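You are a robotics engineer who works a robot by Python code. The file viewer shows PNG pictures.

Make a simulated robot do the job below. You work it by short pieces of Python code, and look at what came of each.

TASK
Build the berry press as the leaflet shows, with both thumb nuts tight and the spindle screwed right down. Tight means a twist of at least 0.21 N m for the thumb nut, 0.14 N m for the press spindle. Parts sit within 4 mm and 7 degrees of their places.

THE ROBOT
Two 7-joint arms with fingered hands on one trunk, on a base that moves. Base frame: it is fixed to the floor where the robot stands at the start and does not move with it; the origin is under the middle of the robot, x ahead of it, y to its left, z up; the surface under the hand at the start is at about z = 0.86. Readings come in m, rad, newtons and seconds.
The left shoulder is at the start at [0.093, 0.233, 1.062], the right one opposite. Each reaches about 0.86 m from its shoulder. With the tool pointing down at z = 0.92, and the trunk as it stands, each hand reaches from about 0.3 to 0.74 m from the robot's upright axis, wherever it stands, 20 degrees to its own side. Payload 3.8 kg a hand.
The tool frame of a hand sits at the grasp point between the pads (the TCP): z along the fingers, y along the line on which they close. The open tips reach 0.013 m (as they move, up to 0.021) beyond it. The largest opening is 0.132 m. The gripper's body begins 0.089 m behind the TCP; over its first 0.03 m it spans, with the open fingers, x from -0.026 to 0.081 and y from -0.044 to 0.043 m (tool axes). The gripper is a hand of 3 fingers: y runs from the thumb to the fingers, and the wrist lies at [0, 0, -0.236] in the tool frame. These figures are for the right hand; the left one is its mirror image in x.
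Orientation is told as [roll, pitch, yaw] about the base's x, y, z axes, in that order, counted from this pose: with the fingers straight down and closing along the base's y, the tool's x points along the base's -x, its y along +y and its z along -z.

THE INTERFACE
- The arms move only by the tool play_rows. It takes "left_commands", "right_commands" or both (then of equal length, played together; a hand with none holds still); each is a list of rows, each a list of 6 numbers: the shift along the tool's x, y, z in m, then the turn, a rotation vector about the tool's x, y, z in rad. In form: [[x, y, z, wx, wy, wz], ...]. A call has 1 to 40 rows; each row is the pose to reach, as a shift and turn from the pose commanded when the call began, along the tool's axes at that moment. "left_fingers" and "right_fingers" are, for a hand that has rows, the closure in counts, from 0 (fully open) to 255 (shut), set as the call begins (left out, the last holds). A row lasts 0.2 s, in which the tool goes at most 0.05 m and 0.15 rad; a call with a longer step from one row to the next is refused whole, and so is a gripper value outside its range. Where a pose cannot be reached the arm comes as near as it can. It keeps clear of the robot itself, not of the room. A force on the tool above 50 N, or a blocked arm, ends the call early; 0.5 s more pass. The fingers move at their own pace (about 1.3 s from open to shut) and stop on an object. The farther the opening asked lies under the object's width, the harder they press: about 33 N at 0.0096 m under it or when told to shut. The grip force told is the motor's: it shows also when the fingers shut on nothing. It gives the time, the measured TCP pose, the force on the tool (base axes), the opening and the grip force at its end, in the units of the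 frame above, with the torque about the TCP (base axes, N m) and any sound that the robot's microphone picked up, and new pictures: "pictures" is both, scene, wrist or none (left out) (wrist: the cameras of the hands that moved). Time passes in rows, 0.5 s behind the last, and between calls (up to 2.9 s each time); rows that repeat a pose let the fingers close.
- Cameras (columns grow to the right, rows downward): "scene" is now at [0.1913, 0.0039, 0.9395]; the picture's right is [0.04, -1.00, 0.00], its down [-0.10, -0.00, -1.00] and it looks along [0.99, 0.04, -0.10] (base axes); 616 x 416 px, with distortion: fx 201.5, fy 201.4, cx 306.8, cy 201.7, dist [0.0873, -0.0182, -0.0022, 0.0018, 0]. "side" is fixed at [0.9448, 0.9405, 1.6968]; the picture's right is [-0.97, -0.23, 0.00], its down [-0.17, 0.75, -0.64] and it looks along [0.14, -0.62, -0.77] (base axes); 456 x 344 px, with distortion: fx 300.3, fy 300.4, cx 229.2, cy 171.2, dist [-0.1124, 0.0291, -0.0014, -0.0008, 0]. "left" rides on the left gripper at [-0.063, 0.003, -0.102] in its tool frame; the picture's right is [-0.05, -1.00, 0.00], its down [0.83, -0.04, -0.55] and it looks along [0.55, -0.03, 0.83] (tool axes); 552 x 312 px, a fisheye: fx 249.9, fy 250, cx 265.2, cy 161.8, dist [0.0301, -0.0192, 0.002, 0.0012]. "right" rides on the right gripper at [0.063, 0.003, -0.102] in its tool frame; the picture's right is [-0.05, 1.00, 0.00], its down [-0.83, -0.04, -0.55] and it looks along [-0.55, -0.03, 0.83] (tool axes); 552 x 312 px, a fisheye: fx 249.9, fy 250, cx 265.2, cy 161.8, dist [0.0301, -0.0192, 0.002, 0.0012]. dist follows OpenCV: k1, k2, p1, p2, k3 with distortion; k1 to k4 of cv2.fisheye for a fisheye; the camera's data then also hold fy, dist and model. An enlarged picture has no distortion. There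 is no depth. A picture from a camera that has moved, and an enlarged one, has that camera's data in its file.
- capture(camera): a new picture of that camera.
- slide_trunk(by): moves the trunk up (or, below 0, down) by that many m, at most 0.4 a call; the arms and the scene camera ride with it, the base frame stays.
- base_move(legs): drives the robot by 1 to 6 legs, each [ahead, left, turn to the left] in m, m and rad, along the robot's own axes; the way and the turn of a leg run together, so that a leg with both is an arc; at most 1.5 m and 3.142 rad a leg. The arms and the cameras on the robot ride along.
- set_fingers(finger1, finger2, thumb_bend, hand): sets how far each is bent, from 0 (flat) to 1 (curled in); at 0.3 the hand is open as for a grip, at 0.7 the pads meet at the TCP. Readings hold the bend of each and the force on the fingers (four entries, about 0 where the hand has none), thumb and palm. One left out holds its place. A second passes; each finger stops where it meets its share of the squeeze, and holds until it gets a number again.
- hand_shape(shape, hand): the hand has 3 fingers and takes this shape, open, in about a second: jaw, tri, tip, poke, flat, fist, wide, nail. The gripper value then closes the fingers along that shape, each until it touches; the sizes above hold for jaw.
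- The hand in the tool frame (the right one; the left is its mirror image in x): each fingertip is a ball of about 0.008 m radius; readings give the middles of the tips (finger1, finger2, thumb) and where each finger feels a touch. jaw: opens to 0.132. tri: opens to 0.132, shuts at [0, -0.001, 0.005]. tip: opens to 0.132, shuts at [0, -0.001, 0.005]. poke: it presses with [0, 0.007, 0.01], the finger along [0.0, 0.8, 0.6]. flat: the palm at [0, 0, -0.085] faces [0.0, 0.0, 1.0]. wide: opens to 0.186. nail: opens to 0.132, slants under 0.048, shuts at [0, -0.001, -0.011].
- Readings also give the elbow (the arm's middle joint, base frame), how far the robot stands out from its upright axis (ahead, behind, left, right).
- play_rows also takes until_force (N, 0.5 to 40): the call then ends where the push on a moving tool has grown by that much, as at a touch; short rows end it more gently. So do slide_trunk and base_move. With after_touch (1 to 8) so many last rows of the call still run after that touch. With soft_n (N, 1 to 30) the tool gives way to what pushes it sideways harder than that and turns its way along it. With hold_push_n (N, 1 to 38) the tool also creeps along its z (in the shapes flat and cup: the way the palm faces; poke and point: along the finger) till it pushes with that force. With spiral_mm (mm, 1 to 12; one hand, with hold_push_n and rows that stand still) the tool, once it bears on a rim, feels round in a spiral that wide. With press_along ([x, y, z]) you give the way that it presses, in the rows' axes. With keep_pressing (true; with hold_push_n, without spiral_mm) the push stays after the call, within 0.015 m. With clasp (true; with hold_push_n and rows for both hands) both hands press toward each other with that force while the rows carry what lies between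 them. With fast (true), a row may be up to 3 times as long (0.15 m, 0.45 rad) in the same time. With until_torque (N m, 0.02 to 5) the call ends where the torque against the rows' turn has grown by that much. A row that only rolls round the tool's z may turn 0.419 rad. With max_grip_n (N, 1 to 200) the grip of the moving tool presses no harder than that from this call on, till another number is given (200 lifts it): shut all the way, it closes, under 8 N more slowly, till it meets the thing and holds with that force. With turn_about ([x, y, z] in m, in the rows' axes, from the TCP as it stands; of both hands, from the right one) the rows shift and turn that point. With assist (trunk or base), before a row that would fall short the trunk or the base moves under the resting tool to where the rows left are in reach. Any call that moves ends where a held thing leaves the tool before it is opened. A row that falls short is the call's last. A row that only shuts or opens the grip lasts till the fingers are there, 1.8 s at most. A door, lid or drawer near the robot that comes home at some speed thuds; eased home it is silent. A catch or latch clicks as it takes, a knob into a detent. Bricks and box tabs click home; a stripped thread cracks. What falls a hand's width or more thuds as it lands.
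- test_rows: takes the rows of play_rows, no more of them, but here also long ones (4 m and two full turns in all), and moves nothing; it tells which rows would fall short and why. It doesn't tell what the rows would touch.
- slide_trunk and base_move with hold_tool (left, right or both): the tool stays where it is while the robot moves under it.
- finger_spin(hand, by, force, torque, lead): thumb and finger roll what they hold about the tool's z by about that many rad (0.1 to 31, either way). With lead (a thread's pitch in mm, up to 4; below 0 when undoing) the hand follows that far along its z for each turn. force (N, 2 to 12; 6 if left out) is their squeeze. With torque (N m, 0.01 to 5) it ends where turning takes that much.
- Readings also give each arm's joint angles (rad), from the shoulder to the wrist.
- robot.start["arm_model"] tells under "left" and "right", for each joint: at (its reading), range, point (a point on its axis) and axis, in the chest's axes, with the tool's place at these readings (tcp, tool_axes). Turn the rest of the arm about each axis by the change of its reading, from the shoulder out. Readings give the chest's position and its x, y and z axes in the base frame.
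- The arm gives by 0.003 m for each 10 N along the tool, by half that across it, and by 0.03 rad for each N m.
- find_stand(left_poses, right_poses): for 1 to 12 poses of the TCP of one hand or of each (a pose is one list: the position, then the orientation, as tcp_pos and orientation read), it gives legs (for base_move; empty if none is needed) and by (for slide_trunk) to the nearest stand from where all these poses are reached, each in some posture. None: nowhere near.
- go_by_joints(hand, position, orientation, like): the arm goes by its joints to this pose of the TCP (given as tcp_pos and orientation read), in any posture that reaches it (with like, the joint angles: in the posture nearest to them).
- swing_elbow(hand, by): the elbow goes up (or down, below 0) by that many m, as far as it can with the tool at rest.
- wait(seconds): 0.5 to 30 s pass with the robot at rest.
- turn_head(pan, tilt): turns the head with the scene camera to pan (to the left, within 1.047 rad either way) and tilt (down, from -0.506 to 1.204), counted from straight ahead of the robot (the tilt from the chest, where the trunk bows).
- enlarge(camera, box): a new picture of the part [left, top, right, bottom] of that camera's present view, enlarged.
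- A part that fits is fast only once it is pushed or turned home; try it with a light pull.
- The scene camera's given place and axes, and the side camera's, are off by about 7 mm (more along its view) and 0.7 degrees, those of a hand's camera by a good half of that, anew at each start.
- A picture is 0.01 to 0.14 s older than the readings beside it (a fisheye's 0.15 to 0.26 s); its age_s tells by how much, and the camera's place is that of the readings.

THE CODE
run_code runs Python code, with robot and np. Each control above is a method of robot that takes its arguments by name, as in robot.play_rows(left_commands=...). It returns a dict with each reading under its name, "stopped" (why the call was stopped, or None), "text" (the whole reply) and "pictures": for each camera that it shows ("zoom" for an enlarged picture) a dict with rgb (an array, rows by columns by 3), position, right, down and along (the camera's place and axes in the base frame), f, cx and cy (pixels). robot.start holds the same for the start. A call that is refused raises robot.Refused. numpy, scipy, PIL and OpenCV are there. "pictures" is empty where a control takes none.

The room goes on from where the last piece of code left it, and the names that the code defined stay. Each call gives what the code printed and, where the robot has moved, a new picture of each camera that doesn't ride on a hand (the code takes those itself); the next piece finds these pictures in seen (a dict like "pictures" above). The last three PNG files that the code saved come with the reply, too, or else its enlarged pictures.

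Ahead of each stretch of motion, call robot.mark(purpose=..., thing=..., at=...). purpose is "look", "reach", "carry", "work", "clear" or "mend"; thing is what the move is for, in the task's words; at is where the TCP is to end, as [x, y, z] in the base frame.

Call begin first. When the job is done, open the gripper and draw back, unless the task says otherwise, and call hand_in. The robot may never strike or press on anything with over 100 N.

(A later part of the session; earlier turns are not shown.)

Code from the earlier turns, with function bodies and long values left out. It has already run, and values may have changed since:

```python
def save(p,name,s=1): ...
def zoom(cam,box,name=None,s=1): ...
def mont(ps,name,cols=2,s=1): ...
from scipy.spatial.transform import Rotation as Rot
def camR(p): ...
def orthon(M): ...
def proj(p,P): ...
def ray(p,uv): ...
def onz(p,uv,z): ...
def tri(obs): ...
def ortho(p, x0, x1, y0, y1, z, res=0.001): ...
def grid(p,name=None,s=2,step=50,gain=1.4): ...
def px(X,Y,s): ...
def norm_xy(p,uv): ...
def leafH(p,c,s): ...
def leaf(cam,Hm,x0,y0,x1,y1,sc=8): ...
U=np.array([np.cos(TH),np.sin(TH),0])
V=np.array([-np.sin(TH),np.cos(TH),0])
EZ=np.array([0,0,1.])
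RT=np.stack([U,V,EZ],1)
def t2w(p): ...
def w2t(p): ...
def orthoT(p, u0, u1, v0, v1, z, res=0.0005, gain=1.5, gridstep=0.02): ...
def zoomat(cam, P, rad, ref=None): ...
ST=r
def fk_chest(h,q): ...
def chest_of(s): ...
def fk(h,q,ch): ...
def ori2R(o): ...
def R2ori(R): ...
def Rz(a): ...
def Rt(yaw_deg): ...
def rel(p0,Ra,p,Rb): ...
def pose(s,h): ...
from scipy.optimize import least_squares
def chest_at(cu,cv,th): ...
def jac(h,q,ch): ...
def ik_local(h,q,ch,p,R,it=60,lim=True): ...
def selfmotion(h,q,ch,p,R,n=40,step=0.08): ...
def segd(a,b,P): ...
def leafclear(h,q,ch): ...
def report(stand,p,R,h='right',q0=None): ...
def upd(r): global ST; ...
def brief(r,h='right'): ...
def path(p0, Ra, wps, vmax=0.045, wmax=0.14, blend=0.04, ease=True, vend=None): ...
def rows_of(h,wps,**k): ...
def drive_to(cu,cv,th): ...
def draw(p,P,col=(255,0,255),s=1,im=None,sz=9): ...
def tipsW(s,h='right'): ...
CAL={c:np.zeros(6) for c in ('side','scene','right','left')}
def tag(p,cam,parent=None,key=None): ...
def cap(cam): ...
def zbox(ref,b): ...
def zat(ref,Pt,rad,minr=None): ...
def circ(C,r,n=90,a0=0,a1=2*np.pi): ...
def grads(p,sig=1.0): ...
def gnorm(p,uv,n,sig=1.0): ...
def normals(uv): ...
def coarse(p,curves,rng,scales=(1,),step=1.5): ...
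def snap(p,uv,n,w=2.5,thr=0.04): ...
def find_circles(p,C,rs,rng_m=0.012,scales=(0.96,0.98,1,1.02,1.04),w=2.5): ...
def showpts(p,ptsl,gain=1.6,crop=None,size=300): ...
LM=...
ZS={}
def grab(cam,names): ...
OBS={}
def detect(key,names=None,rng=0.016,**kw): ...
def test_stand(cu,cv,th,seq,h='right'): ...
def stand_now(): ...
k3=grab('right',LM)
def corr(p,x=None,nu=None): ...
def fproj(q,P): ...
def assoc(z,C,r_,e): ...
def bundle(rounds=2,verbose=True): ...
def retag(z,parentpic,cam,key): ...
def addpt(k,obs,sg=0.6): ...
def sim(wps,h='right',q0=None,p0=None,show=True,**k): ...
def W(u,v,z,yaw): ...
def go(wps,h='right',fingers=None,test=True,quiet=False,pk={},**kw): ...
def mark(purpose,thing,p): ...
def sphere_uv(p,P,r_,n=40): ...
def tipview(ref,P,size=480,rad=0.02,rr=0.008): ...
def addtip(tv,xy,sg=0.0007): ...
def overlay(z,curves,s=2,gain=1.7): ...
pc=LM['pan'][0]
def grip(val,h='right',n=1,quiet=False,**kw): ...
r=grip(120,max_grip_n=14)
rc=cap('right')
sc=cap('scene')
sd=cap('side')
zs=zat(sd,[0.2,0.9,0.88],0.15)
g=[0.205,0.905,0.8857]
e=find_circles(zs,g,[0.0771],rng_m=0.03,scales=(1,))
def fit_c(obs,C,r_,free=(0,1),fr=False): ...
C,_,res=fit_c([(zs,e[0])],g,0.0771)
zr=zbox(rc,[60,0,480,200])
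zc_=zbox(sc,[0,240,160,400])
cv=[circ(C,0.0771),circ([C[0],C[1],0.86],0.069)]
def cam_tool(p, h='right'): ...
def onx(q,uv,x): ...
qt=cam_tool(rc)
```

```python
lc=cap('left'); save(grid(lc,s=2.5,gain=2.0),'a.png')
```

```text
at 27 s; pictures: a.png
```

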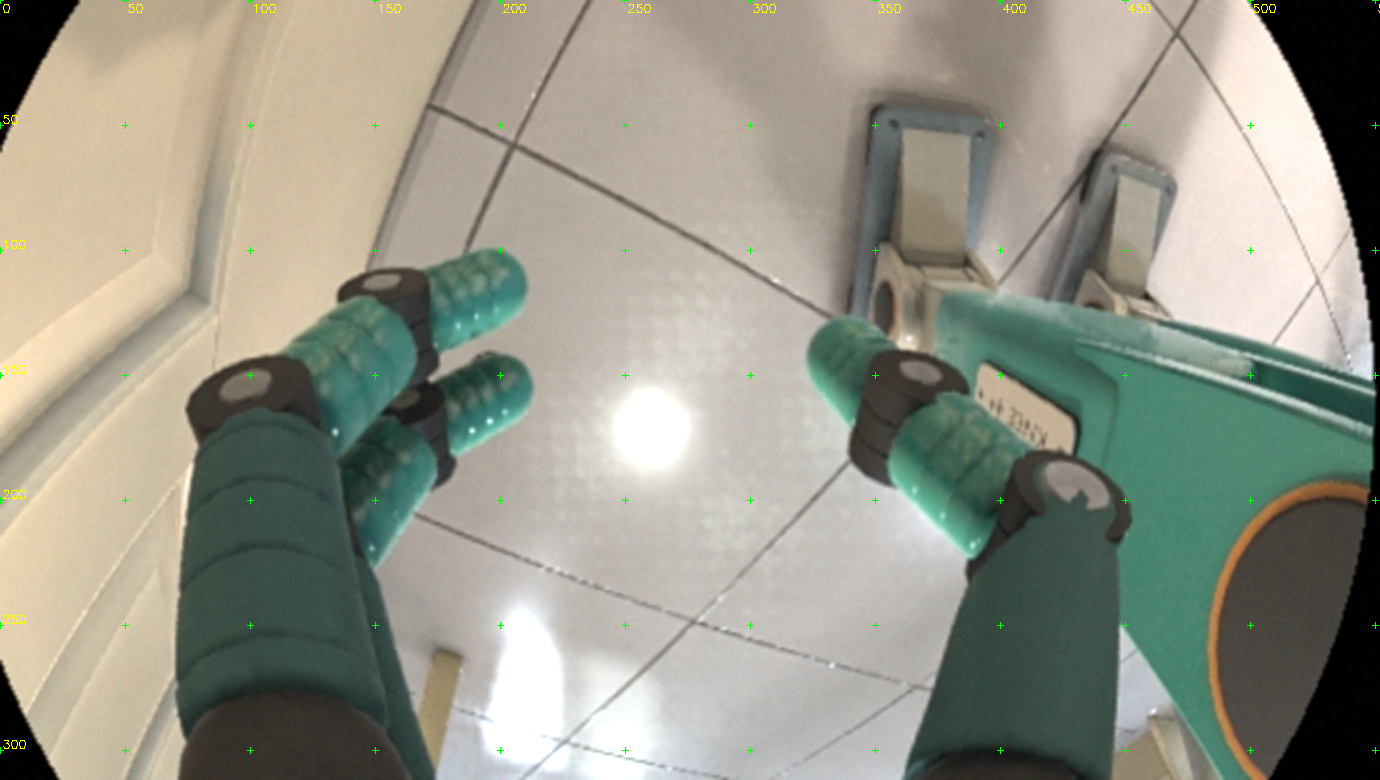

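```python
ql=cam_tool(lc,'left')
print('tip check thumb',onx(ql,px(847,355,2.5),0.0),'f',onx(ql,px(487,285,2.5),-0.012),onx(ql,px(497,385,2.5),0.012))
print('thumb DIP',onx(ql,px(921,373,2.5),-0.0095),'PIP',onx(ql,px(1074,485,2.5),-0.011))
print('f DIP',onx(ql,px(381,281,2.5),-0.0215),'PIP',onx(ql,px(246,384,2.5),-0.023), 'f2 DIP',onx(ql,px(402,399,2.5),0.0025))
```

```text
tip check thumb [[ 0.     -0.0393  0.0146]] f [[-0.012   0.0386  0.0158]] [[0.012  0.0382 0.0148]]
thumb DIP [[-0.0095 -0.0461 -0.0083]] PIP [[-0.011  -0.0605 -0.0419]]
f DIP [[-0.0215  0.0526 -0.0049]] PIP [[-0.023   0.0575 -0.0423]] f2 DIP [[ 0.0025  0.0518 -0.0066]]
at 27 s; pictures: none, as the robot has not moved
```

```python
def Rlean(yaw,lean=0,side=0):
    # lean: wrist leans toward the tool's +y (deg); side: wrist leans toward the tool's +x
    return Rt(yaw)@Rot.from_rotvec([np.radians(lean),0,0]).as_matrix()@Rot.from_rotvec([0,-np.radians(side),0]).as_matrix()
Rq=Rlean(0,17,0); print('wrist dir',-Rq[:,2]@RT, -Rlean(0,0,20)[:,2]@RT)
def gapval(g):
    gm=0.186 if ST['right_shape']=='wide' else 0.132
    return int(round(255*(1-g/gm)))
e2=find_circles(zr,C,[0.0771],rng_m=0.004,scales=(1,)); e3=find_circles(zc_,C,[0.0771],rng_m=0.004,scales=(1,))
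PAN,_,res=fit_c([(zs,e[0]),(zr,e2[0]),(zc_,e3[0])],C,0.0771); print(PAN,res)
def pinch_pose(c,zb,phi,lean,hw=0.017):
    rr=0.069+0.008*hw/0.026-0.0008; R=Rlean(phi-90,lean)
    P=t2w([c[0]+rr*np.cos(np.radians(phi)),c[1]+rr*np.sin(np.radians(phi)),zb+hw])
    return P-R@np.array([0,0,0.005]),R
def tst(wps,h='right',**k): return robot.test_rows(**{h+'_commands':rows_of(h,wps,**k)})['text'].split('\n')[0][:200]
up=W(0.264,0.961,0.925,45)
for phi in (185,195,205):
    P,R=pinch_pose(PAN,0.86,phi,17); wps=[up,(P-R[:,2]*0.04,R),(P,R)]; print(phi,tst(wps)); q=sim(wps)
P2,R2=pinch_pose([0.414,0.285],0.879,130,17); print(w2t(P2))
q=sim([(P+[0,0,0.12],R),W(0.33,0.72,1.12,Rlean(65,17)),(P2+[0,0,0.23],R2)],q0=q); q=sim([(P2,R2)],q0=q)
print(report((*stand_now()[0],stand_now()[1]),w2t(P2),R2))
```

```text
wrist dir [-0.      0.2924  0.9563] [-0.342  -0.      0.9397]
[0.1996 0.9056 0.8857] 0.5778652875572621
185 every row is in reach
sim: min clear 0.166 end clear 0.174 maxerr 0.0001 elbow z 1.222 [ 1.82  0.26 -1.66  1.69  1.37 -1.34 -0.91]
195 every row is in reach
sim: min clear 0.160 end clear 0.162 maxerr 0.0000 elbow z 1.224 [ 1.81  0.33 -1.67  1.79  1.32 -1.31 -1.03]
205 every row is in reach
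sim: min clear 0.148 end clear 0.148 maxerr 0.0000 elbow z 1.225 [ 1.79  0.4  -1.67  1.88  1.26 -1.27 -1.17]
[0.3659 0.3424 0.9008]
sim: min clear 0.130 end clear 0.149 maxerr 0.0000 elbow z 1.301 [ 1.98  1.94 -1.6   1.9   1.63 -1.76 -1.48]
sim: min clear 0.064 end clear 0.064 maxerr 0.0000 elbow z 1.278 [ 1.62  1.81 -1.94  2.01  1.34 -1.12 -1.2 ]
elbow z 1.016..1.305 best clear 0.073 (ez 1.305) q=[ 2.16  1.74 -2.56  1.98  1.37 -1.   -1.18]
at 27 s; pictures: scene, side
```

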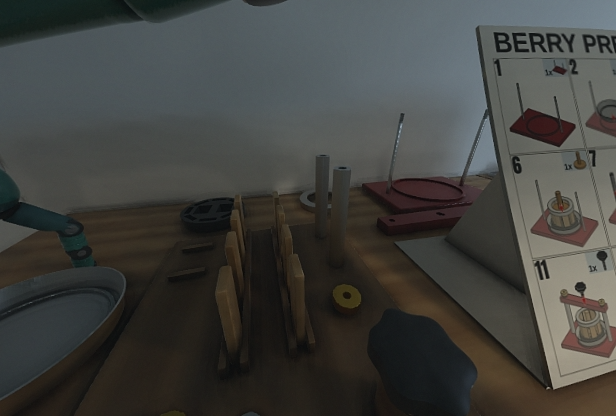

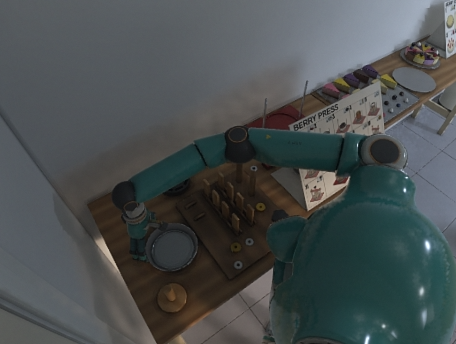

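```python
LEAF=np.array([[0.2035+0.0085*(v-0.059)/0.42,v,1.128] for v in np.linspace(0.055,0.481,44)]+[[0.212-0.148*s,0.481,1.128-0.261*s] for s in np.linspace(0,1,20)]); LEAFW=t2w(LEAF)
PHI=190
P,R=pinch_pose(PAN,0.86,PHI,17)
mark('mend','juice pan',w2t(P))
r=go([W(0.263,0.960,0.882,45),W(0.262,0.958,0.925,48)],pk=dict(blend=0.004))
r=go([(t2w([0.19,0.92,0.945]),Rlean(75,9)),(P-R[:,2]*0.04,R)],fingers=gapval(0.024))
print(r['right_fingertips'])
def meas_circle(Cg,r_,cams=('right','side','scene'),rng=0.005,free=(0,1),rad=None,show=None,w=2.5):
    obs=[]
    for c in cams:
        z=zat(cap(c),Cg,rad or r_+0.015)
        if z is None: continue
        obs.append((z,find_circles(z,Cg,[r_],rng_m=rng,scales=(1,),w=w)[0]))
    for z,e in obs: print('  ',z['cam'],fit_c([(z,e)],Cg,r_)[::2],len(e))
    C,_,res=fit_c(obs,Cg,r_,free); print('joint',C,res)
    if show: mont([showpts(z,[e],size=500) for z,e in obs],show,3)
    return C,obs
PAN,obs=meas_circle(PAN,0.0771,show='a.png')
save(grid(cap('right'),s=2),'b.png')
```

```text
t=27.6 stop: None | tcpT [0.2634 0.9598 0.9238] oriT(deg) [ 0.  -0.2 48.2] F [0.6 0.8 0.5] Tq [0.01 0.01 0.01] gap 0.0976 grip 0.1 elbT [0.199 0.668 1.196] q [ 1.74  0.21 -1.45  0.84  1.69 -1.44 -0.97]
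   > right joints allow a turn about the tool's z of: [4.014, -1.92]
t=29.8 stop: None | tcpT [0.113  0.8893 0.9212] oriT(deg) [-16.8   0.1  99.9] F [ 1.4 -0.6 -0.6] Tq [ 0.    0.   -0.03] gap 0.0252 grip 0.0 elbT [0.212 0.645 1.244] q [ 1.86  0.33 -1.59  1.8   1.4  -1.4  -0.96]
   > right joints allow a turn about the tool's z of: [4.189, -1.92]
[[0.0116, 0.0193, 0.0051], [-0.0117, 0.0193, 0.0053], [-0.0002, -0.0213, 0.0038]]
   right (array([0.2008, 0.9048, 0.8857]), 0.28392951936744015) 56
   side (array([0.1995, 0.9058, 0.8857]), 0.12020370729790679) 49
   scene (array([0.2005, 0.9068, 0.8857]), 0.2180978862297549) 34
joint [0.1999 0.9059 0.8857] 0.8132707137399863
at 30 s; pictures: scene, side, a.png, b.png
```

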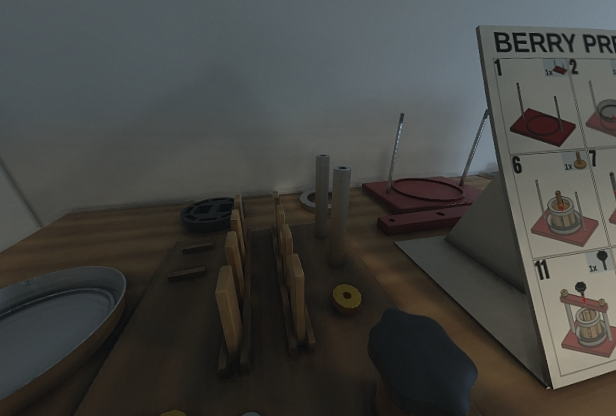

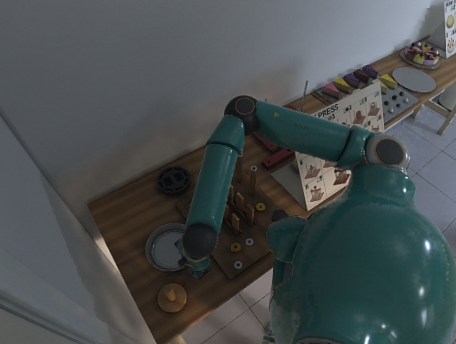

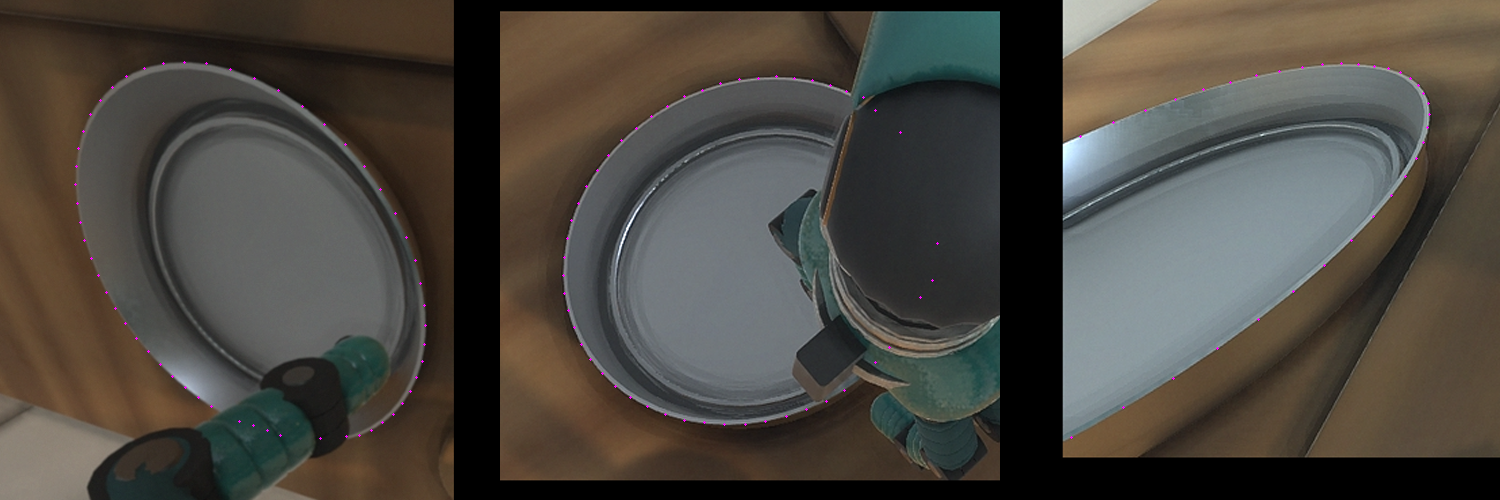

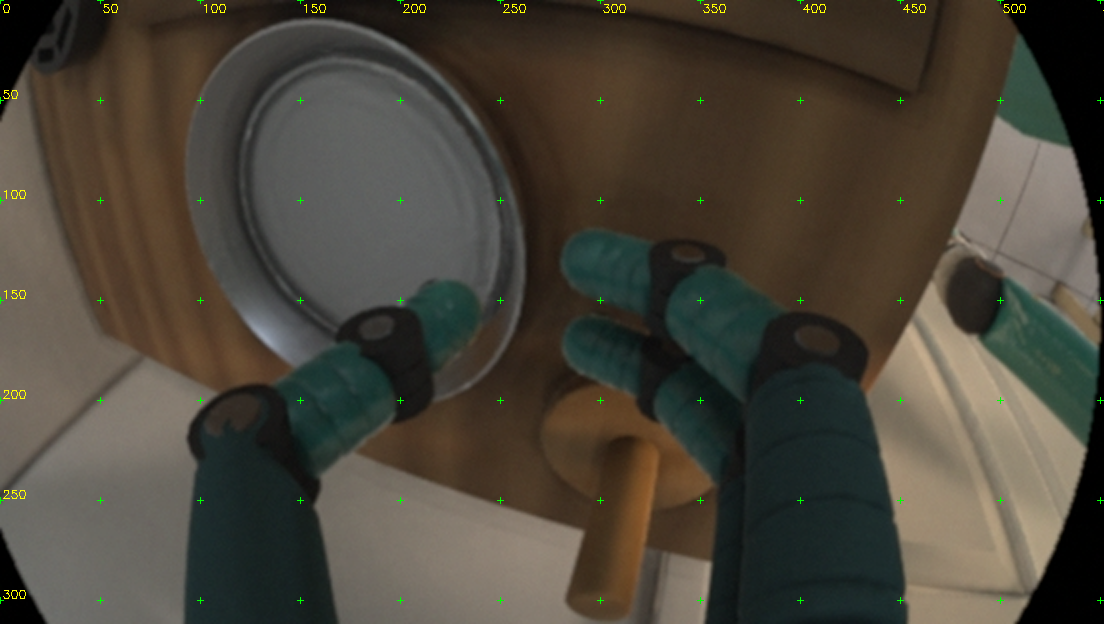

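```python
LM['pan2']=(PAN.copy(),[0.0771])
for z,e in obs: OBS[(z['key'],'pan2')]=(z,[e])
bundle(verbose=False); PAN=LM['pan2'][0]; print(PAN,{c:(CAL[c]*1000).round(1) for c in CAL})
qt=cam_tool(cap('right'))
print('thumb DIP',onx(qt,px(376,326,2),0.0095),'PIP',onx(qt,px(232,414,2),0.011),'f DIP',onx(qt,px(688,252,2),0.0215),'PIP',onx(qt,px(816,340,2),0.023))
P,R=pinch_pose(PAN,0.86,PHI,17,hw=0.0175)
r=go([(P,R)],pk=dict(vmax=0.02),until_force=6)
r=grip(255,max_grip_n=200)
if r['right_gripper_force']>10:
    mark('carry','juice pan',[0.366,0.342,0.90])
    p0,Ra=pose(ST,'right'); r=go([(p0+[0,0,0.06],Ra)],pk=dict(vmax=0.025)); print(r['right_finger forces'],r['right_fingertips'])
rc=cap('right'); save(grid(rc,s=2),'a.png')
```

```text
[0.1996 0.9057 0.8863] {'side': array([-2.4,  1.6, -3.7, -2.3, -4. ,  1.7]), 'scene': array([  0.5,   6.1,   5.6,  -4.7, -15.9,  -1.8]), 'right': array([ 0.9, -3.2,  5. ,  5.5, -4.3,  1.1]), 'left': array([0., 0., 0., 0., 0., 0.])}
thumb DIP [[ 0.0095 -0.0302 -0.0155]] PIP [[ 0.011  -0.0498 -0.0436]] f DIP [[ 0.0215  0.0323 -0.0127]] PIP [[ 0.023   0.0432 -0.0452]]
t=31.9 stop: None | tcpT [0.1269 0.8923 0.8844] oriT(deg) [-16.9   0.2  99.9] F [-0.1 -0.3  0.4] Tq [0.01 0.01 0.01] gap 0.0253 grip 0.1 elbT [0.215 0.651 1.219] q [ 1.79  0.3  -1.64  1.74  1.34 -1.35 -0.98]
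   > right joints allow a turn about the tool's z of: [4.363, -1.92]
t=33.6 stop: None | tcpT [0.1273 0.8933 0.8833] oriT(deg) [-16.9   0.2  99.9] F [0.2 0.8 0. ] Tq [0.   0.   0.03] gap 0.0003 grip 33.0 elbT [0.215 0.651 1.219] q [ 1.79  0.3  -1.64  1.74  1.34 -1.35 -0.98]
   > right joints allow a turn about the tool's z of: [4.363, -1.92]
   tips [[0.0122, 0.0049, 0.0038], [-0.0122, 0.0045, 0.0055], [-0.0001, -0.0072, 0.0032]] ff [11.3, 13.4, 0.0, 0.1, 24.4, 0.1] bend [0.72, 0.71, 0.71]
t=34.9 stop: None | tcpT [0.127  0.8925 0.9418] oriT(deg) [-16.7   0.2 100. ] F [-0.8  0.3 -2. ] Tq [-0.03  0.15  0.02] gap 0.0003 grip 33.4 elbT [0.213 0.643 1.255] q [ 1.89  0.36 -1.56  1.78  1.45 -1.41 -1.02]
   > right joints allow a turn about the tool's z of: [4.189, -1.92]
[14.4, 16.4, 0.0, 0.0, 30.9, 0.1] [[0.0119, 0.0043, 0.0043], [-0.0122, 0.0045, 0.0055], [-0.0001, -0.0077, 0.0022]]
at 35 s; pictures: scene, side, a.png
```

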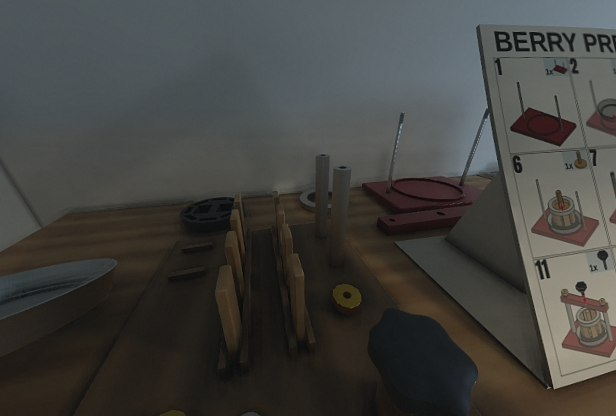

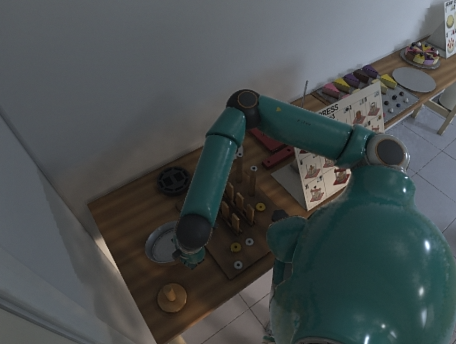

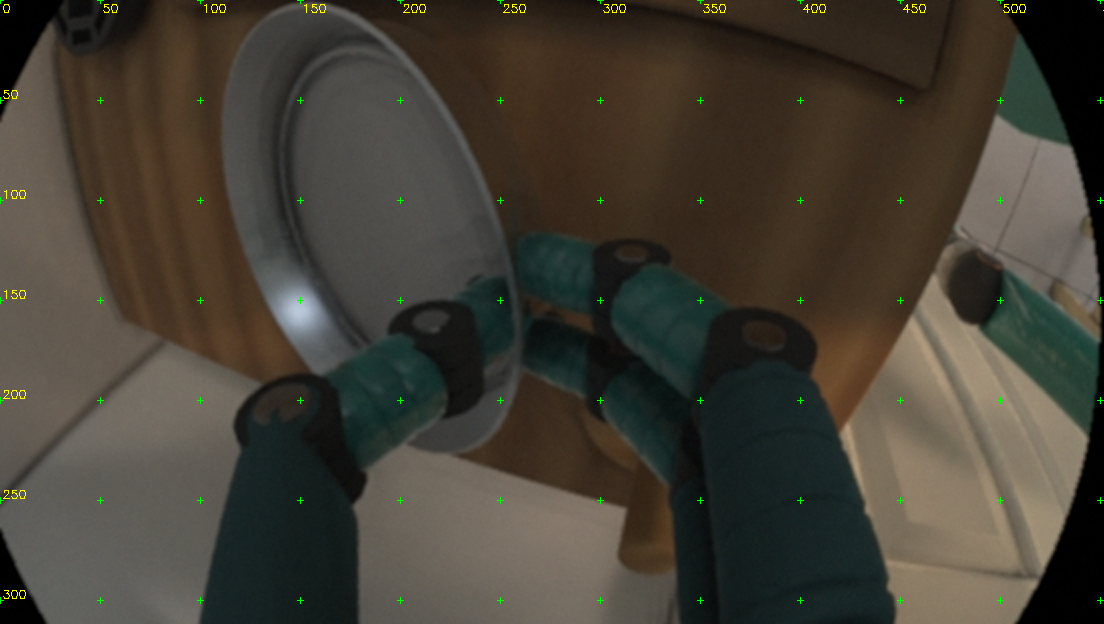

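```python
def circ3(c,n,r_,m=60):
    n=np.array(n,float)/np.linalg.norm(n); a=np.cross(V,n); a/=np.linalg.norm(a); b=np.cross(n,a); t=np.linspace(0,2*np.pi,m,endpoint=False)
    return c+r_*(np.cos(t)[:,None]*a+np.sin(t)[:,None]*b)
def fit_model(views,fn,x0,ws=(8,4,2.5),prior=None,sig=1.2):
    # fn(x)-> list of closed world curves; edge snapping + robust least squares
    x=np.array(x0,float)
    for w in ws:
        A=[]
        for z in views:
            q=corr(z); cs=fn(x); s=np.linalg.norm(cs[0].mean(0)-q['position'])/z['f']*1000
            for j,c in enumerate(cs):
                uv=fproj(q,c); n=normals(uv); t=np.arange(-w,w+.01,0.25); g=gnorm(z,uv[:,None]+t[None,:,None]*n[:,None],n[:,None],sig); k=g.argmax(1)
                e=uv+t[k][:,None]*n; Hh,Ww=z['rgb'].shape[:2]
                ok=(k>0)&(k<len(t)-1)&(g.max(1)>0.04)&(e[:,0]>2)&(e[:,0]<Ww-3)&(e[:,1]>2)&(e[:,1]<Hh-3)
                A.append((q,j,ok,e[ok],n[ok],s,z))
        def f(x):
            cs=fn(x); o=[((fproj(q,cs[j][ok])-e)*n).sum(1)*s for q,j,ok,e,n,s,z in A]
            if prior is not None: o.append((x-np.array(x0))/np.array(prior)*0.3)
            return np.concatenate(o)
        o=least_squares(f,x,loss='cauchy',f_scale=max(0.25,w/8),x_scale=0.001); x=o.x
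    return x,float(np.median(np.abs(o.fun)))
def panfn(x): return [circ3(x[:3],EZ+x[3]*U+x[4]*V,0.0769)]
sd=cap('side'); sc=cap('scene')
vs=[zbox(rc,[100,0,280,240]),zat(sd,[0.2,0.9,0.92],0.1),zbox(sc,[0,240,150,380])]
p0,Ra=pose(ST,'right'); piv=p0+Ra@[0,-0.001,0.004]; dphi=U*np.cos(np.radians(PHI))+V*np.sin(np.radians(PHI)); best=None
for a in np.radians(np.arange(6,34,1.0)):
    n=EZ*np.cos(a)-dphi*np.sin(a); rad=dphi*np.cos(a)+EZ*np.sin(a); c=piv-rad*0.0736+n*0.0085
    uv=fproj(corr(vs[0]),circ3(c,n,0.0769)); s_=np.sqrt(gnorm(vs[0],uv,normals(uv),2.0)).mean()
    if best is None or s_>best[0]: best=(s_,a,c,n)
_,a,c,n=best; print(np.degrees(a))
x,res=fit_model(vs,panfn,np.r_[c,n@U/n[2],n@V/n[2]],ws=(10,6,3,2)); print(w2t(x[:3]),np.degrees(np.arctan(x[3:])),res)
mont([overlay(z,panfn(x),1.1) for z in vs],'a.png',3)
```

```text
19.0
[0.1976 0.9035 0.9231] [18.4971  2.5059] 0.1804719813038114
at 35 s; pictures: none, as the robot has not moved
```

```python
mont([overlay(z,panfn(x),1.0) for z in vs],'a.png',3)
n=EZ+x[3]*U+x[4]*V; n/=np.linalg.norm(n); PANT=(Ra.T@(x[:3]-p0),Ra.T@n); print('in tool',PANT)
print('lowest bottom z',circ3(x[:3]-n*0.026,n,0.069)[:,2].min())
for t in tipsW(ST):
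    d=t-x[:3]; hh=d@n; print('tip: below rim',-hh,'radius',np.linalg.norm(d-hh*n))
```

```text
in tool (array([ 0.0013, -0.0631,  0.0385]), array([ 0.0168, -0.5786, -0.8154]))
lowest bottom z 0.8764564294778301
tip: below rim 0.010982896998160158 radius 0.07552627920106052
tip: below rim 0.012481590625447318 radius 0.07541045468790084
tip: below rim 0.0025285647701425757 radius 0.06619928647050971
at 35 s; pictures: a.png
```

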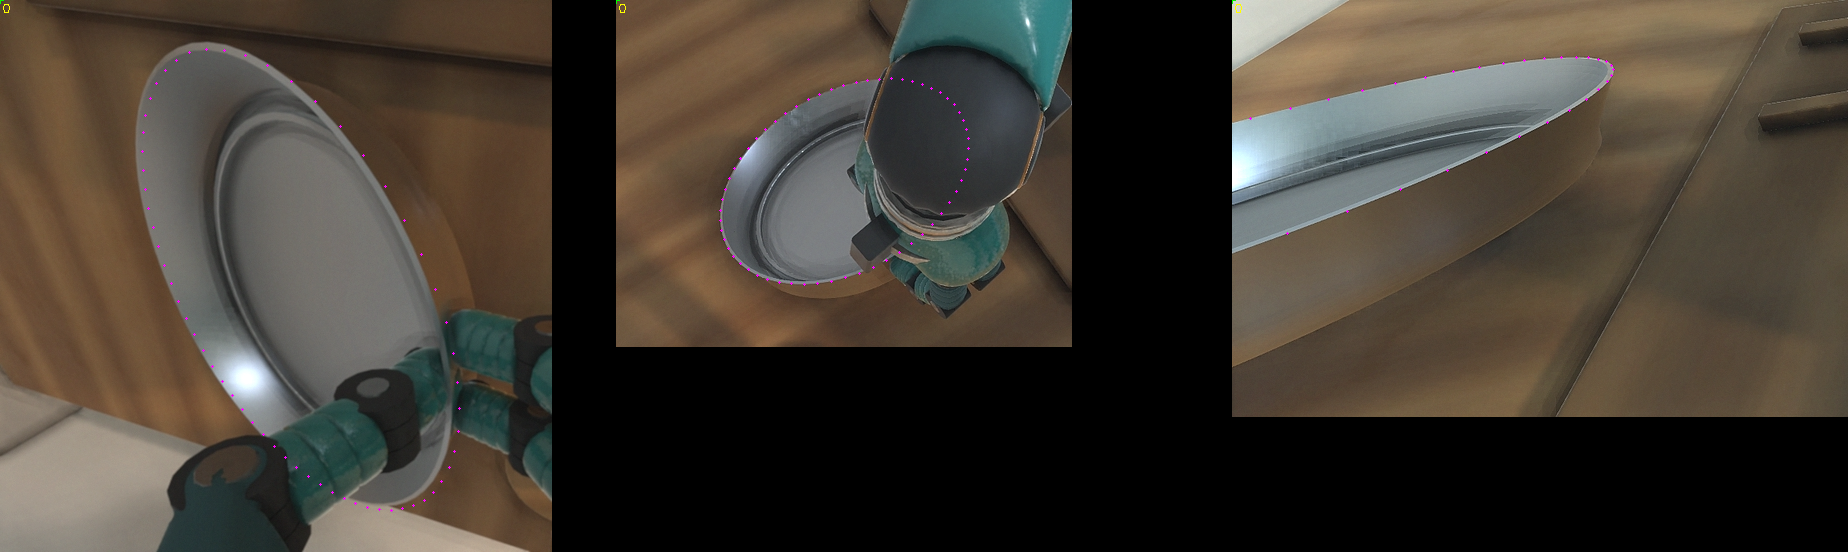

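```python
rc2=cap('right'); v2=zbox(rc2,[100,0,280,240])
print(np.abs(rc2['rgb'].astype(float)-rc['rgb']).mean(), rc2['pos0']-rc['pos0'], v2['pos0']-rc2['pos0'],v2['f'],v2['cx'],v2['cy'])
x1,res=fit_model([v2],panfn,x,ws=(16,12,8,5,3,2),sig=1.6); print(w2t(x1[:3]),np.degrees(np.arctan(x1[3:])),res)
x2,res=fit_model([v2]+vs[1:],panfn,x1,ws=(6,4,3,2)); print(w2t(x2[:3]),np.degrees(np.arctan(x2[3:])),res)
mont([overlay(z,panfn(x1),1.0) for z in [v2]+vs[1:]]+[overlay(z,panfn(x2),1.0) for z in [v2]+vs[1:]],'a.png',3)
```

```text
3.410838984887898 [0. 0. 0.] [0. 0. 0.] 430.4 460.0 389.2
[0.1998 0.9024 0.9232] [18.2885  2.5518] 0.06828152873872678
[0.2001 0.9025 0.9225] [18.0321  2.6456] 0.1889079678725764
at 35 s; pictures: a.png
```

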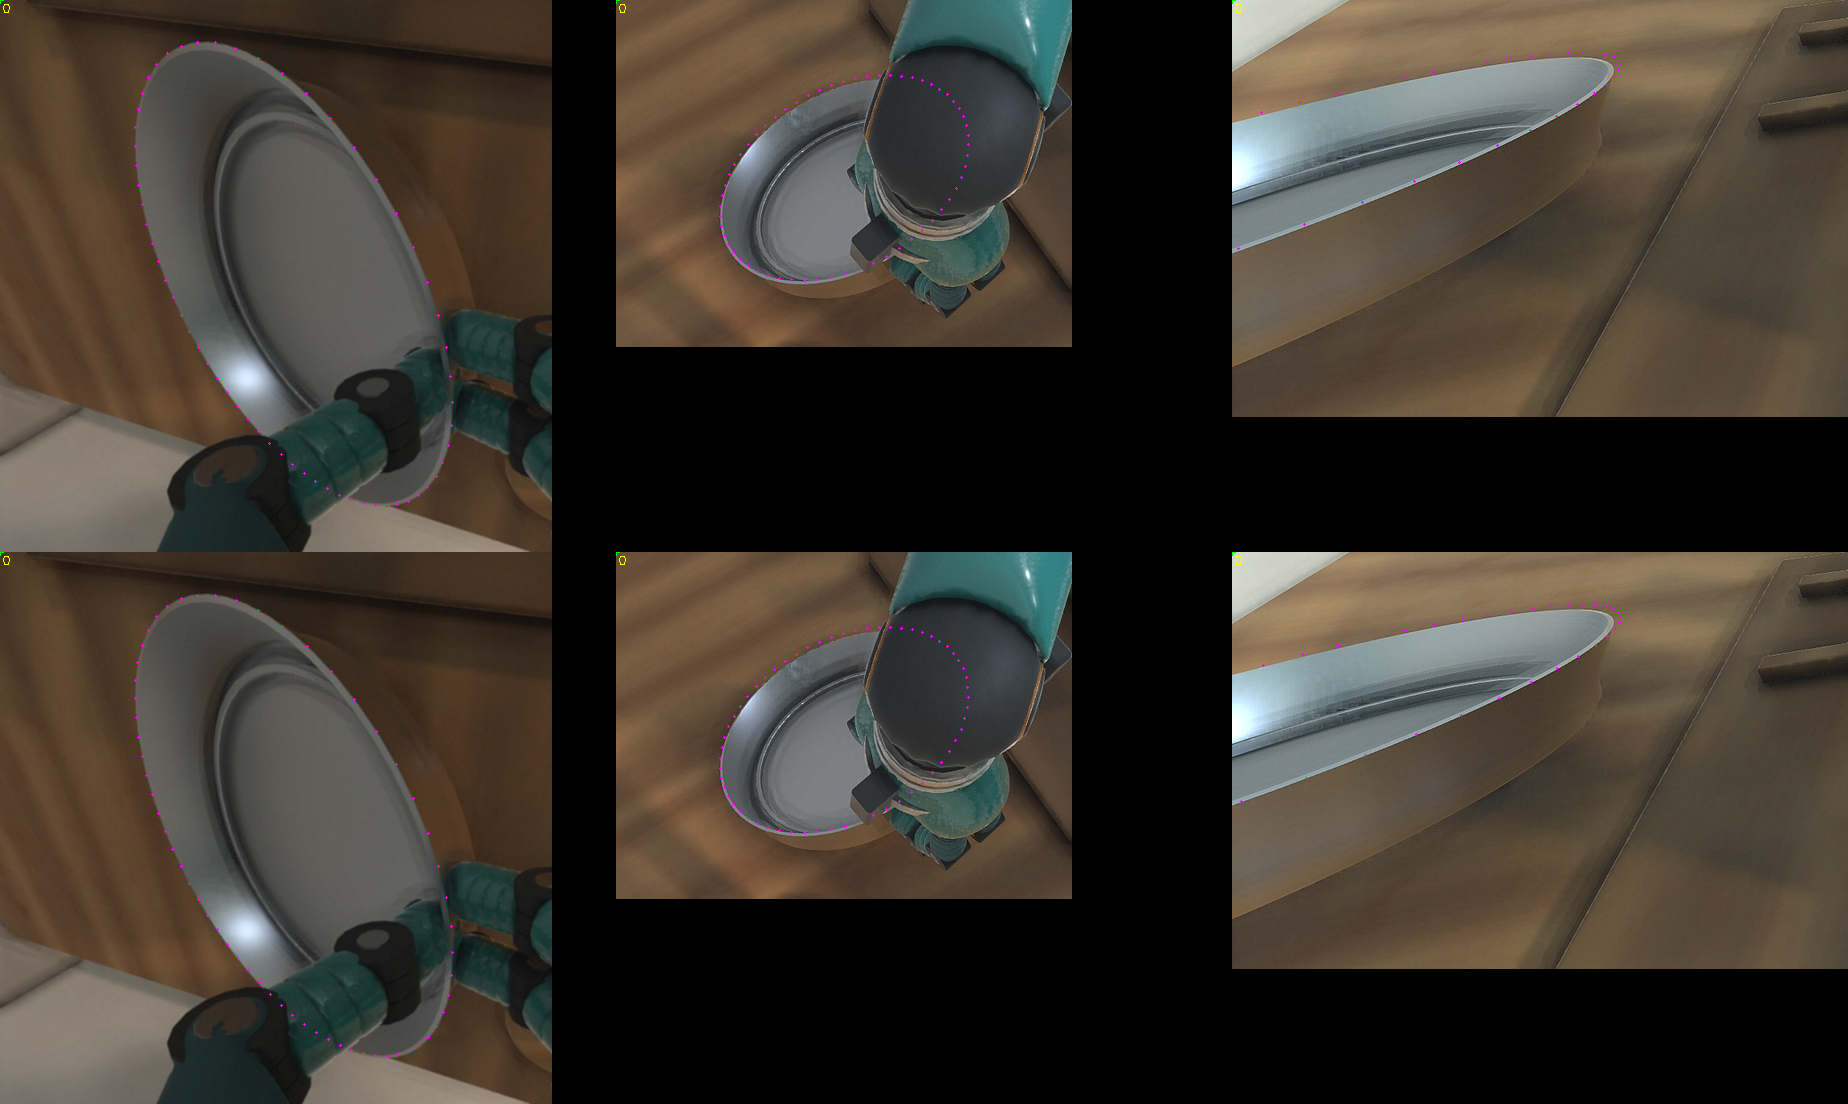

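```python
def intool(x,s=None):
    p0,Ra=pose(s or ST,'right'); n=EZ+x[3]*U+x[4]*V; n/=np.linalg.norm(n); return Ra.T@(x[:3]-p0),Ra.T@n
PANT=intool(x1); print(PANT)
n=Ra@PANT[1]
for t in tipsW(ST):
    d=t-x1[:3]; hh=d@n; print('tip: below rim %.4f radius %.4f'%(-hh,np.linalg.norm(d-hh*n)))
RC=np.array([0.4142,0.2853]); ZB=0.879
R2=Rlean(38,17); nb=R2@PANT[1]; cb=R2@PANT[0]-nb*0.026   # bottom centre from TCP
al=np.arccos(nb[2]); Ptouch=t2w([RC[0],RC[1],ZB+0.069*np.sin(al)])-cb; print(np.degrees(al),w2t(Ptouch))
hi=w2t(Ptouch); hi[2]=1.15
wps=[(t2w([0.15,0.88,1.06]),Rlean(95,17)),(t2w([0.31,0.63,1.15]),Rlean(62,17)),(t2w(hi),R2),(Ptouch+[0,0,0.085],R2)]
pk=dict(vmax=0.035,wmax=0.11,blend=0.035)
sim(wps,**pk)
r=go(wps,pk=pk)
print('clear',leafclear('right',ST['right_joint angles'],chest_of(ST))); sim([(Ptouch-[0,0,0.044],R2)])
rc=cap('right'); save(grid(rc,s=2),'a.png')
```

```text
(array([ 0.0028, -0.065 ,  0.039 ]), array([ 0.0154, -0.5758, -0.8174]))
tip: below rim 0.0114 radius 0.0772
tip: below rim 0.0129 radius 0.0776
tip: below rim 0.0029 radius 0.0681
18.181118238162558 [0.3758 0.3384 0.9435]
sim: min clear 0.131 end clear 0.145 maxerr 0.0000 elbow z 1.292 [ 1.74  1.93 -1.67  1.97  1.53 -1.47 -1.37]
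t=40.6 stop: None | tcpT [0.3761 0.3377 1.0302] oriT(deg) [-17.2  -0.2  38.4] F [-0.   0.6 -2.4] Tq [0.09 0.07 0.02] gap 0.0003 grip 33.4 elbT [0.109 0.197 1.293] q [ 1.63  1.92 -1.56  1.96  1.54 -1.47 -1.38]
   > right joints allow a turn about the tool's z of: [4.363, -1.571]
clear 0.14434800583445212
sim: min clear 0.074 end clear 0.074 maxerr 0.0000 elbow z 1.271 [ 1.42  1.79 -1.73  1.95  1.36 -1.14 -1.21]
at 41 s; pictures: scene, side, a.png
```

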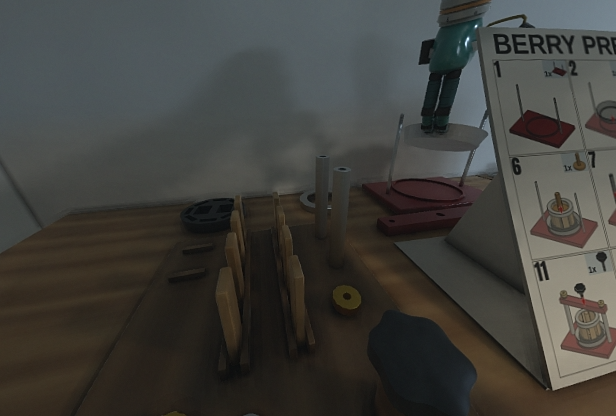

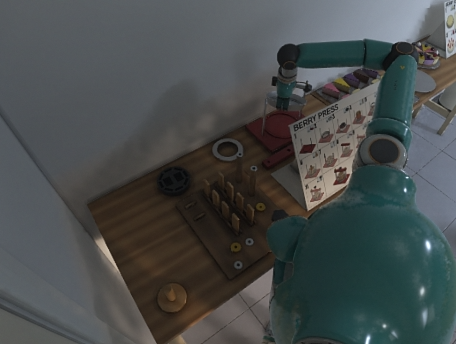

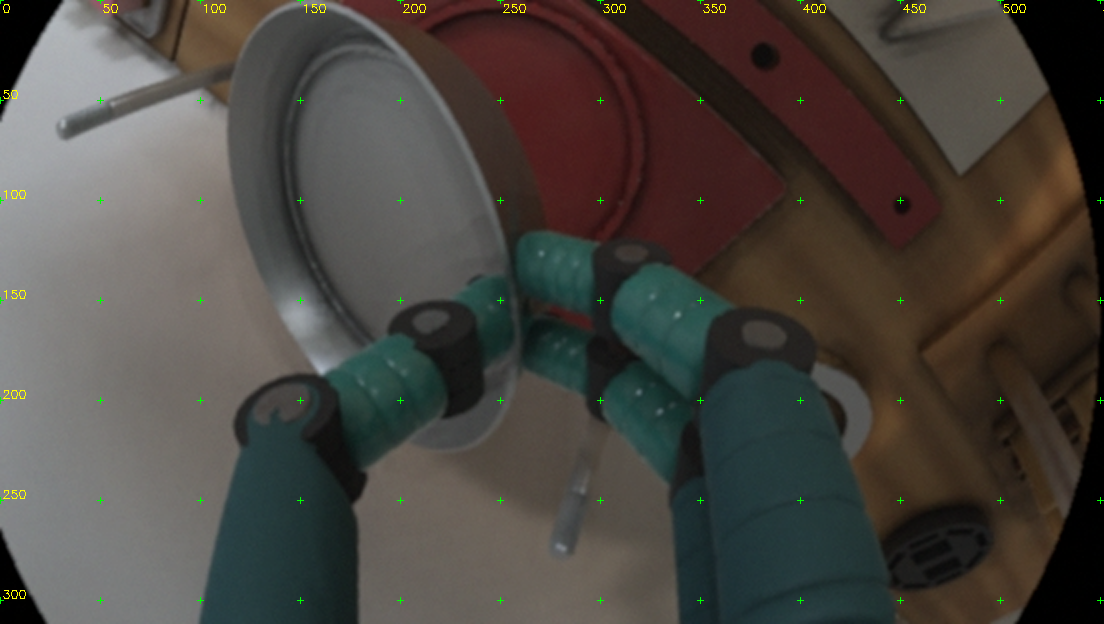

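```python
sd=cap('side'); sc=cap('scene')
def ringfn(x): return [circ(x[:3],x[3],60),circ(x[:3],x[4],60)]
zr=zbox(rc,[190,0,340,170]); zs=zat(sd,[0.414,0.285,0.885],0.085); zc_=zat(sc,[0.414,0.285,0.885],0.07)
xr,res=fit_model([zr,zs,zc_,ZS[k3]['ring']],ringfn,[0.414,0.285,0.886,0.0758,0.0715],ws=(5,3,2,2),sig=1.0); print(xr,res)
for z in (zr,zs,zc_): print(z['cam'],fit_model([z],lambda y:ringfn(np.r_[y,xr[2:]]),xr[:2],ws=(4,3,2)))
v2=zbox(rc,[100,0,280,240]); p0,Ra=pose(ST,'right'); n=Ra@PANT[1]
x1,res=fit_model([v2],panfn,np.r_[p0+Ra@PANT[0],n@U/n[2],n@V/n[2]],ws=(12,8,5,3,2),sig=1.6); PANT=intool(x1); print(w2t(x1[:3]),np.degrees(np.arctan(x1[3:])),res,PANT)
zp1=zat(sd,w2t(x1[:3]),0.09); zp2=zat(sc,w2t(x1[:3]),0.07)
x2,res=fit_model([zp1,zp2],panfn,x1,ws=(4,3,2)); print(w2t(x2[:3]),np.degrees(np.arctan(x2[3:])),res)
n=Ra@PANT[1]; bot=[circ3(x1[:3]-n*0.026,n,0.069)]
mont([overlay(z,ringfn(xr),1.05) for z in (zr,zs,zc_)]+[overlay(z,panfn(x1)+bot,1.05) for z in (v2,zp1,zp2)],'a.png',3)
```

```text
[0.4146 0.2862 0.8848 0.0763 0.0713] 0.2369005150328172
right (array([0.4141, 0.2851]), 0.19073999935244856)
side (array([0.4146, 0.2859]), 0.20161193645827258)
scene (array([0.4146, 0.2862]), 0.11203059457605984)
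[0.4187 0.2789 1.0105] [ 11.2308 -15.9655] 0.09135257159261435 (array([ 0.0033, -0.0635,  0.0403]), array([ 0.0169, -0.5927, -0.8053]))
[0.419  0.2796 1.0111] [ 11.1804 -15.9969] 0.16296835883990987
at 41 s; pictures: a.png
```

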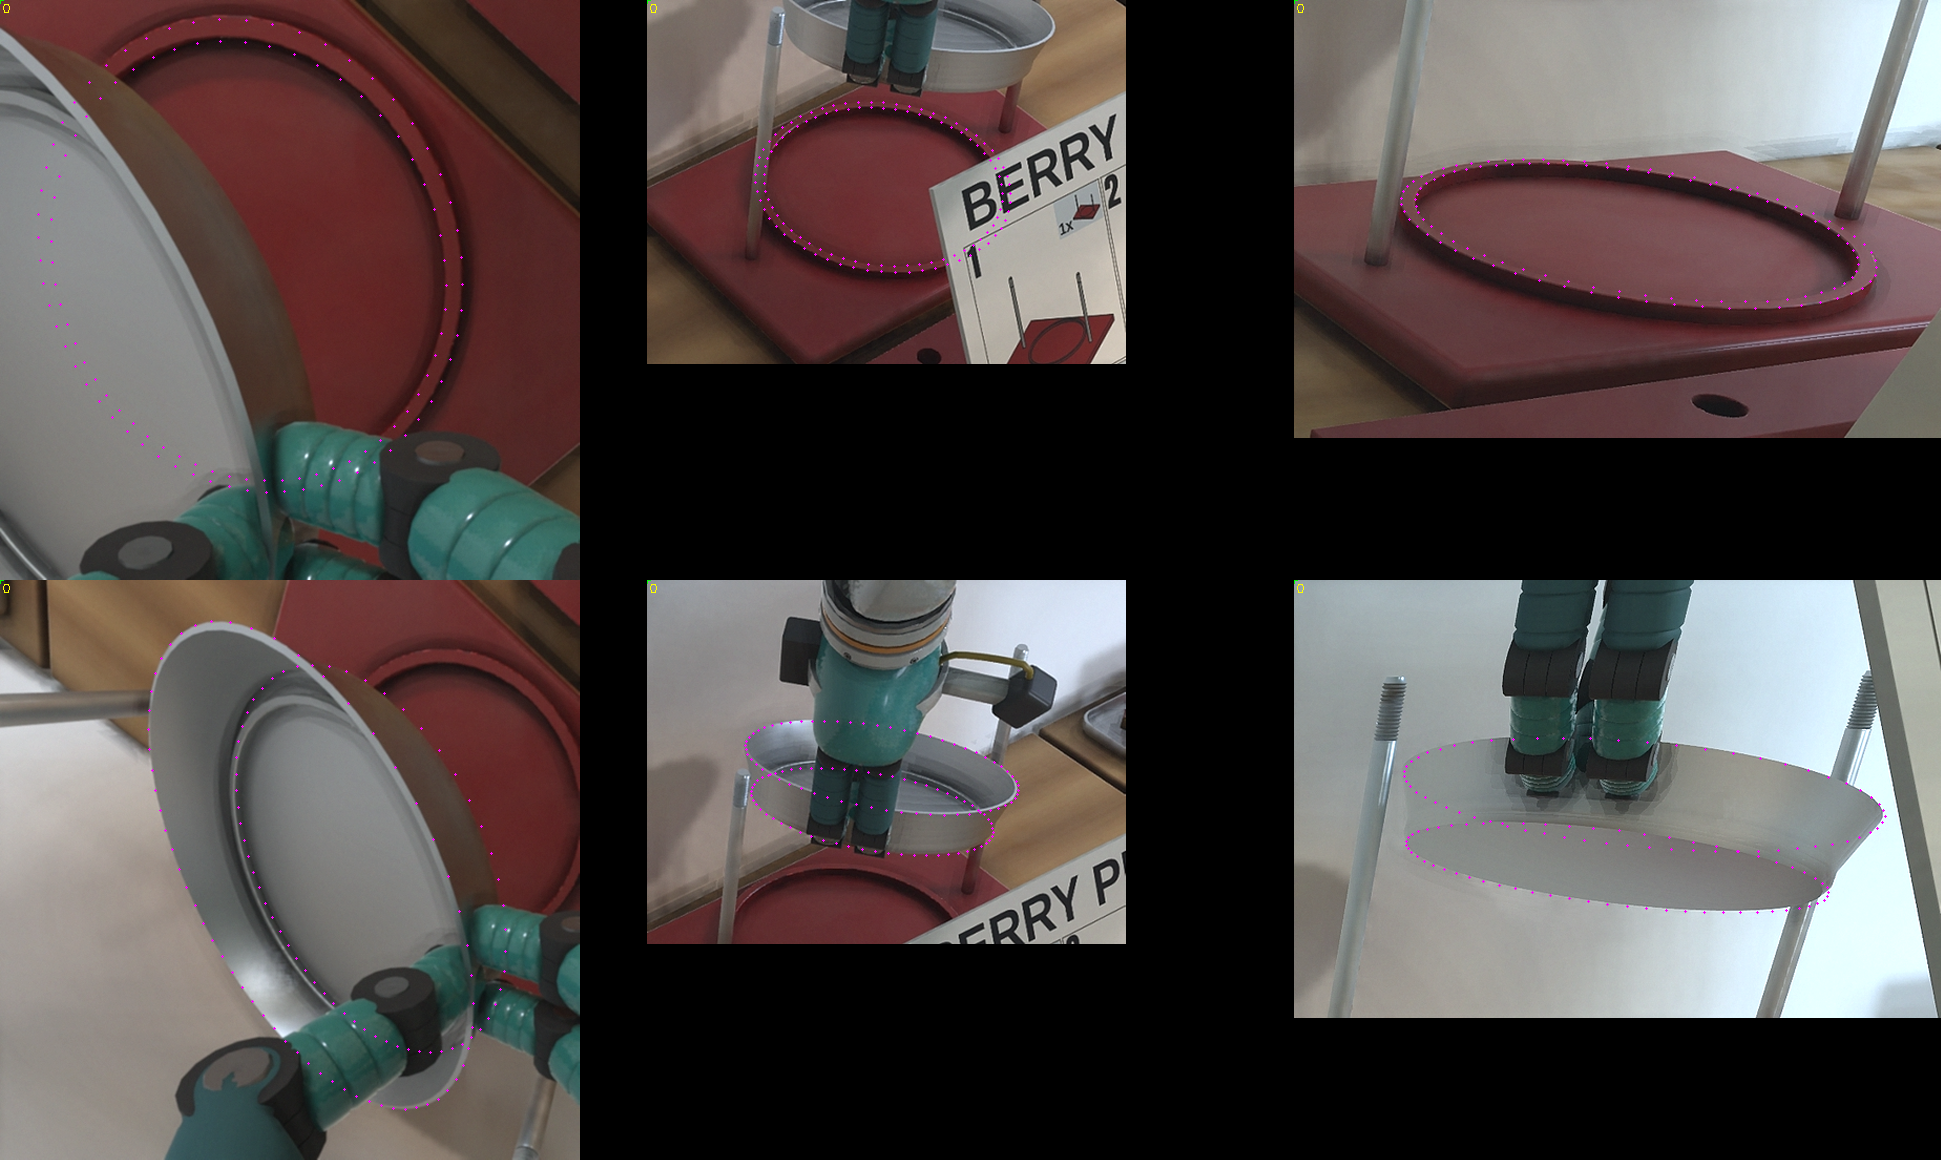

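```python
RC=np.array([0.4146,0.2861])
p0,Ra=pose(ST,'right'); n=EZ+x2[3]*U+x2[4]*V; n/=np.linalg.norm(n); bc=x2[:3]-n*0.026
pivT=np.array([0,-0.0015,0.004]); piv=p0+Ra@pivT; ax=np.cross(EZ,n); al=np.arcsin(np.linalg.norm(ax)); ax/=np.linalg.norm(ax)
offl=Rot.from_rotvec(-ax*al).apply(piv-bc); print(np.degrees(al),offl@RT)
def tcp_at(a): return t2w([RC[0],RC[1],ZB+0.069*np.sin(a)])+Rot.from_rotvec(ax*a).apply(offl)-Ra@pivT
print([w2t(tcp_at(a)) for a in (al,al/2,0)])
r=go([(tcp_at(al)+[0,0,0.012],Ra)],pk=dict(vmax=0.025))
wps=[(tcp_at(a),Ra) for a in (al,al*.66,al*.33,0)]+[(tcp_at(0)-[0,0,0.003],Ra)]
r=go(wps,pk=dict(vmax=0.005,blend=0.002,ease=False),until_force=4.5)
print('clear',leafclear('right',ST['right_joint angles'],chest_of(ST)))
rc=cap('right'); sd=cap('side'); sc=cap('scene')
vs=[zbox(rc,[80,0,300,240]),zat(sd,[0.414,0.285,0.895],0.09),zat(sc,[0.414,0.285,0.895],0.07)]
x3,res=fit_model(vs[1:],panfn,np.r_[t2w([RC[0],RC[1],ZB+0.026]),0,0],ws=(8,5,3,2)); print(w2t(x3[:3]),np.degrees(np.arctan(x3[3:])),res)
mont([overlay(z,panfn(x3),1.05) for z in vs],'a.png',3)
```

```text
19.198972054117604 [-0.042   0.0571  0.0179]
[array([0.3766, 0.3372, 0.9453]), array([0.3732, 0.342 , 0.9234]), array([0.371 , 0.3453, 0.9003])]
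t=42.1 stop: None | tcpT [0.3793 0.3382 0.9565] oriT(deg) [-17.2  -0.2  38.4] F [ 0.5  0.9 -2.4] Tq [ 0.11  0.07 -0.03] gap 0.0003 grip 33.6 elbT [0.128 0.204 1.283] q [ 1.49  1.87 -1.63  1.98  1.44 -1.27 -1.29]
   > right joints allow a turn about the tool's z of: [4.189, -1.571]
t=45.5 stop: stopped in row 13 (right hand): the force on the tool changed by as much as was asked; the commanded pose now lies on the row's line, as far along as the tool got | tcpT [0.3687 0.3439 0.8992] oriT(deg) [-17.2  -0.3  38. ] F [0.5 0.5 1.1] Tq [-0.03  0.    0.09] gap 0.0003 grip 33.3 elbT [0.146 0.211 1.267] q [ 1.38  1.8  -1.68  1.99  1.34 -1.15 -1.17]
   > right joints allow a turn about the tool's z of: [4.189, -1.745]
   > stopped in row 13 (right hand): the force on the tool changed by as much as was asked; the commanded pose now lies on the row's line, as far along as the tool got
clear 0.07013429850647315
[0.4132 0.2866 0.9048] [-0.0375  0.2362] 0.22921355657214146
at 46 s; pictures: scene, side, a.png
```

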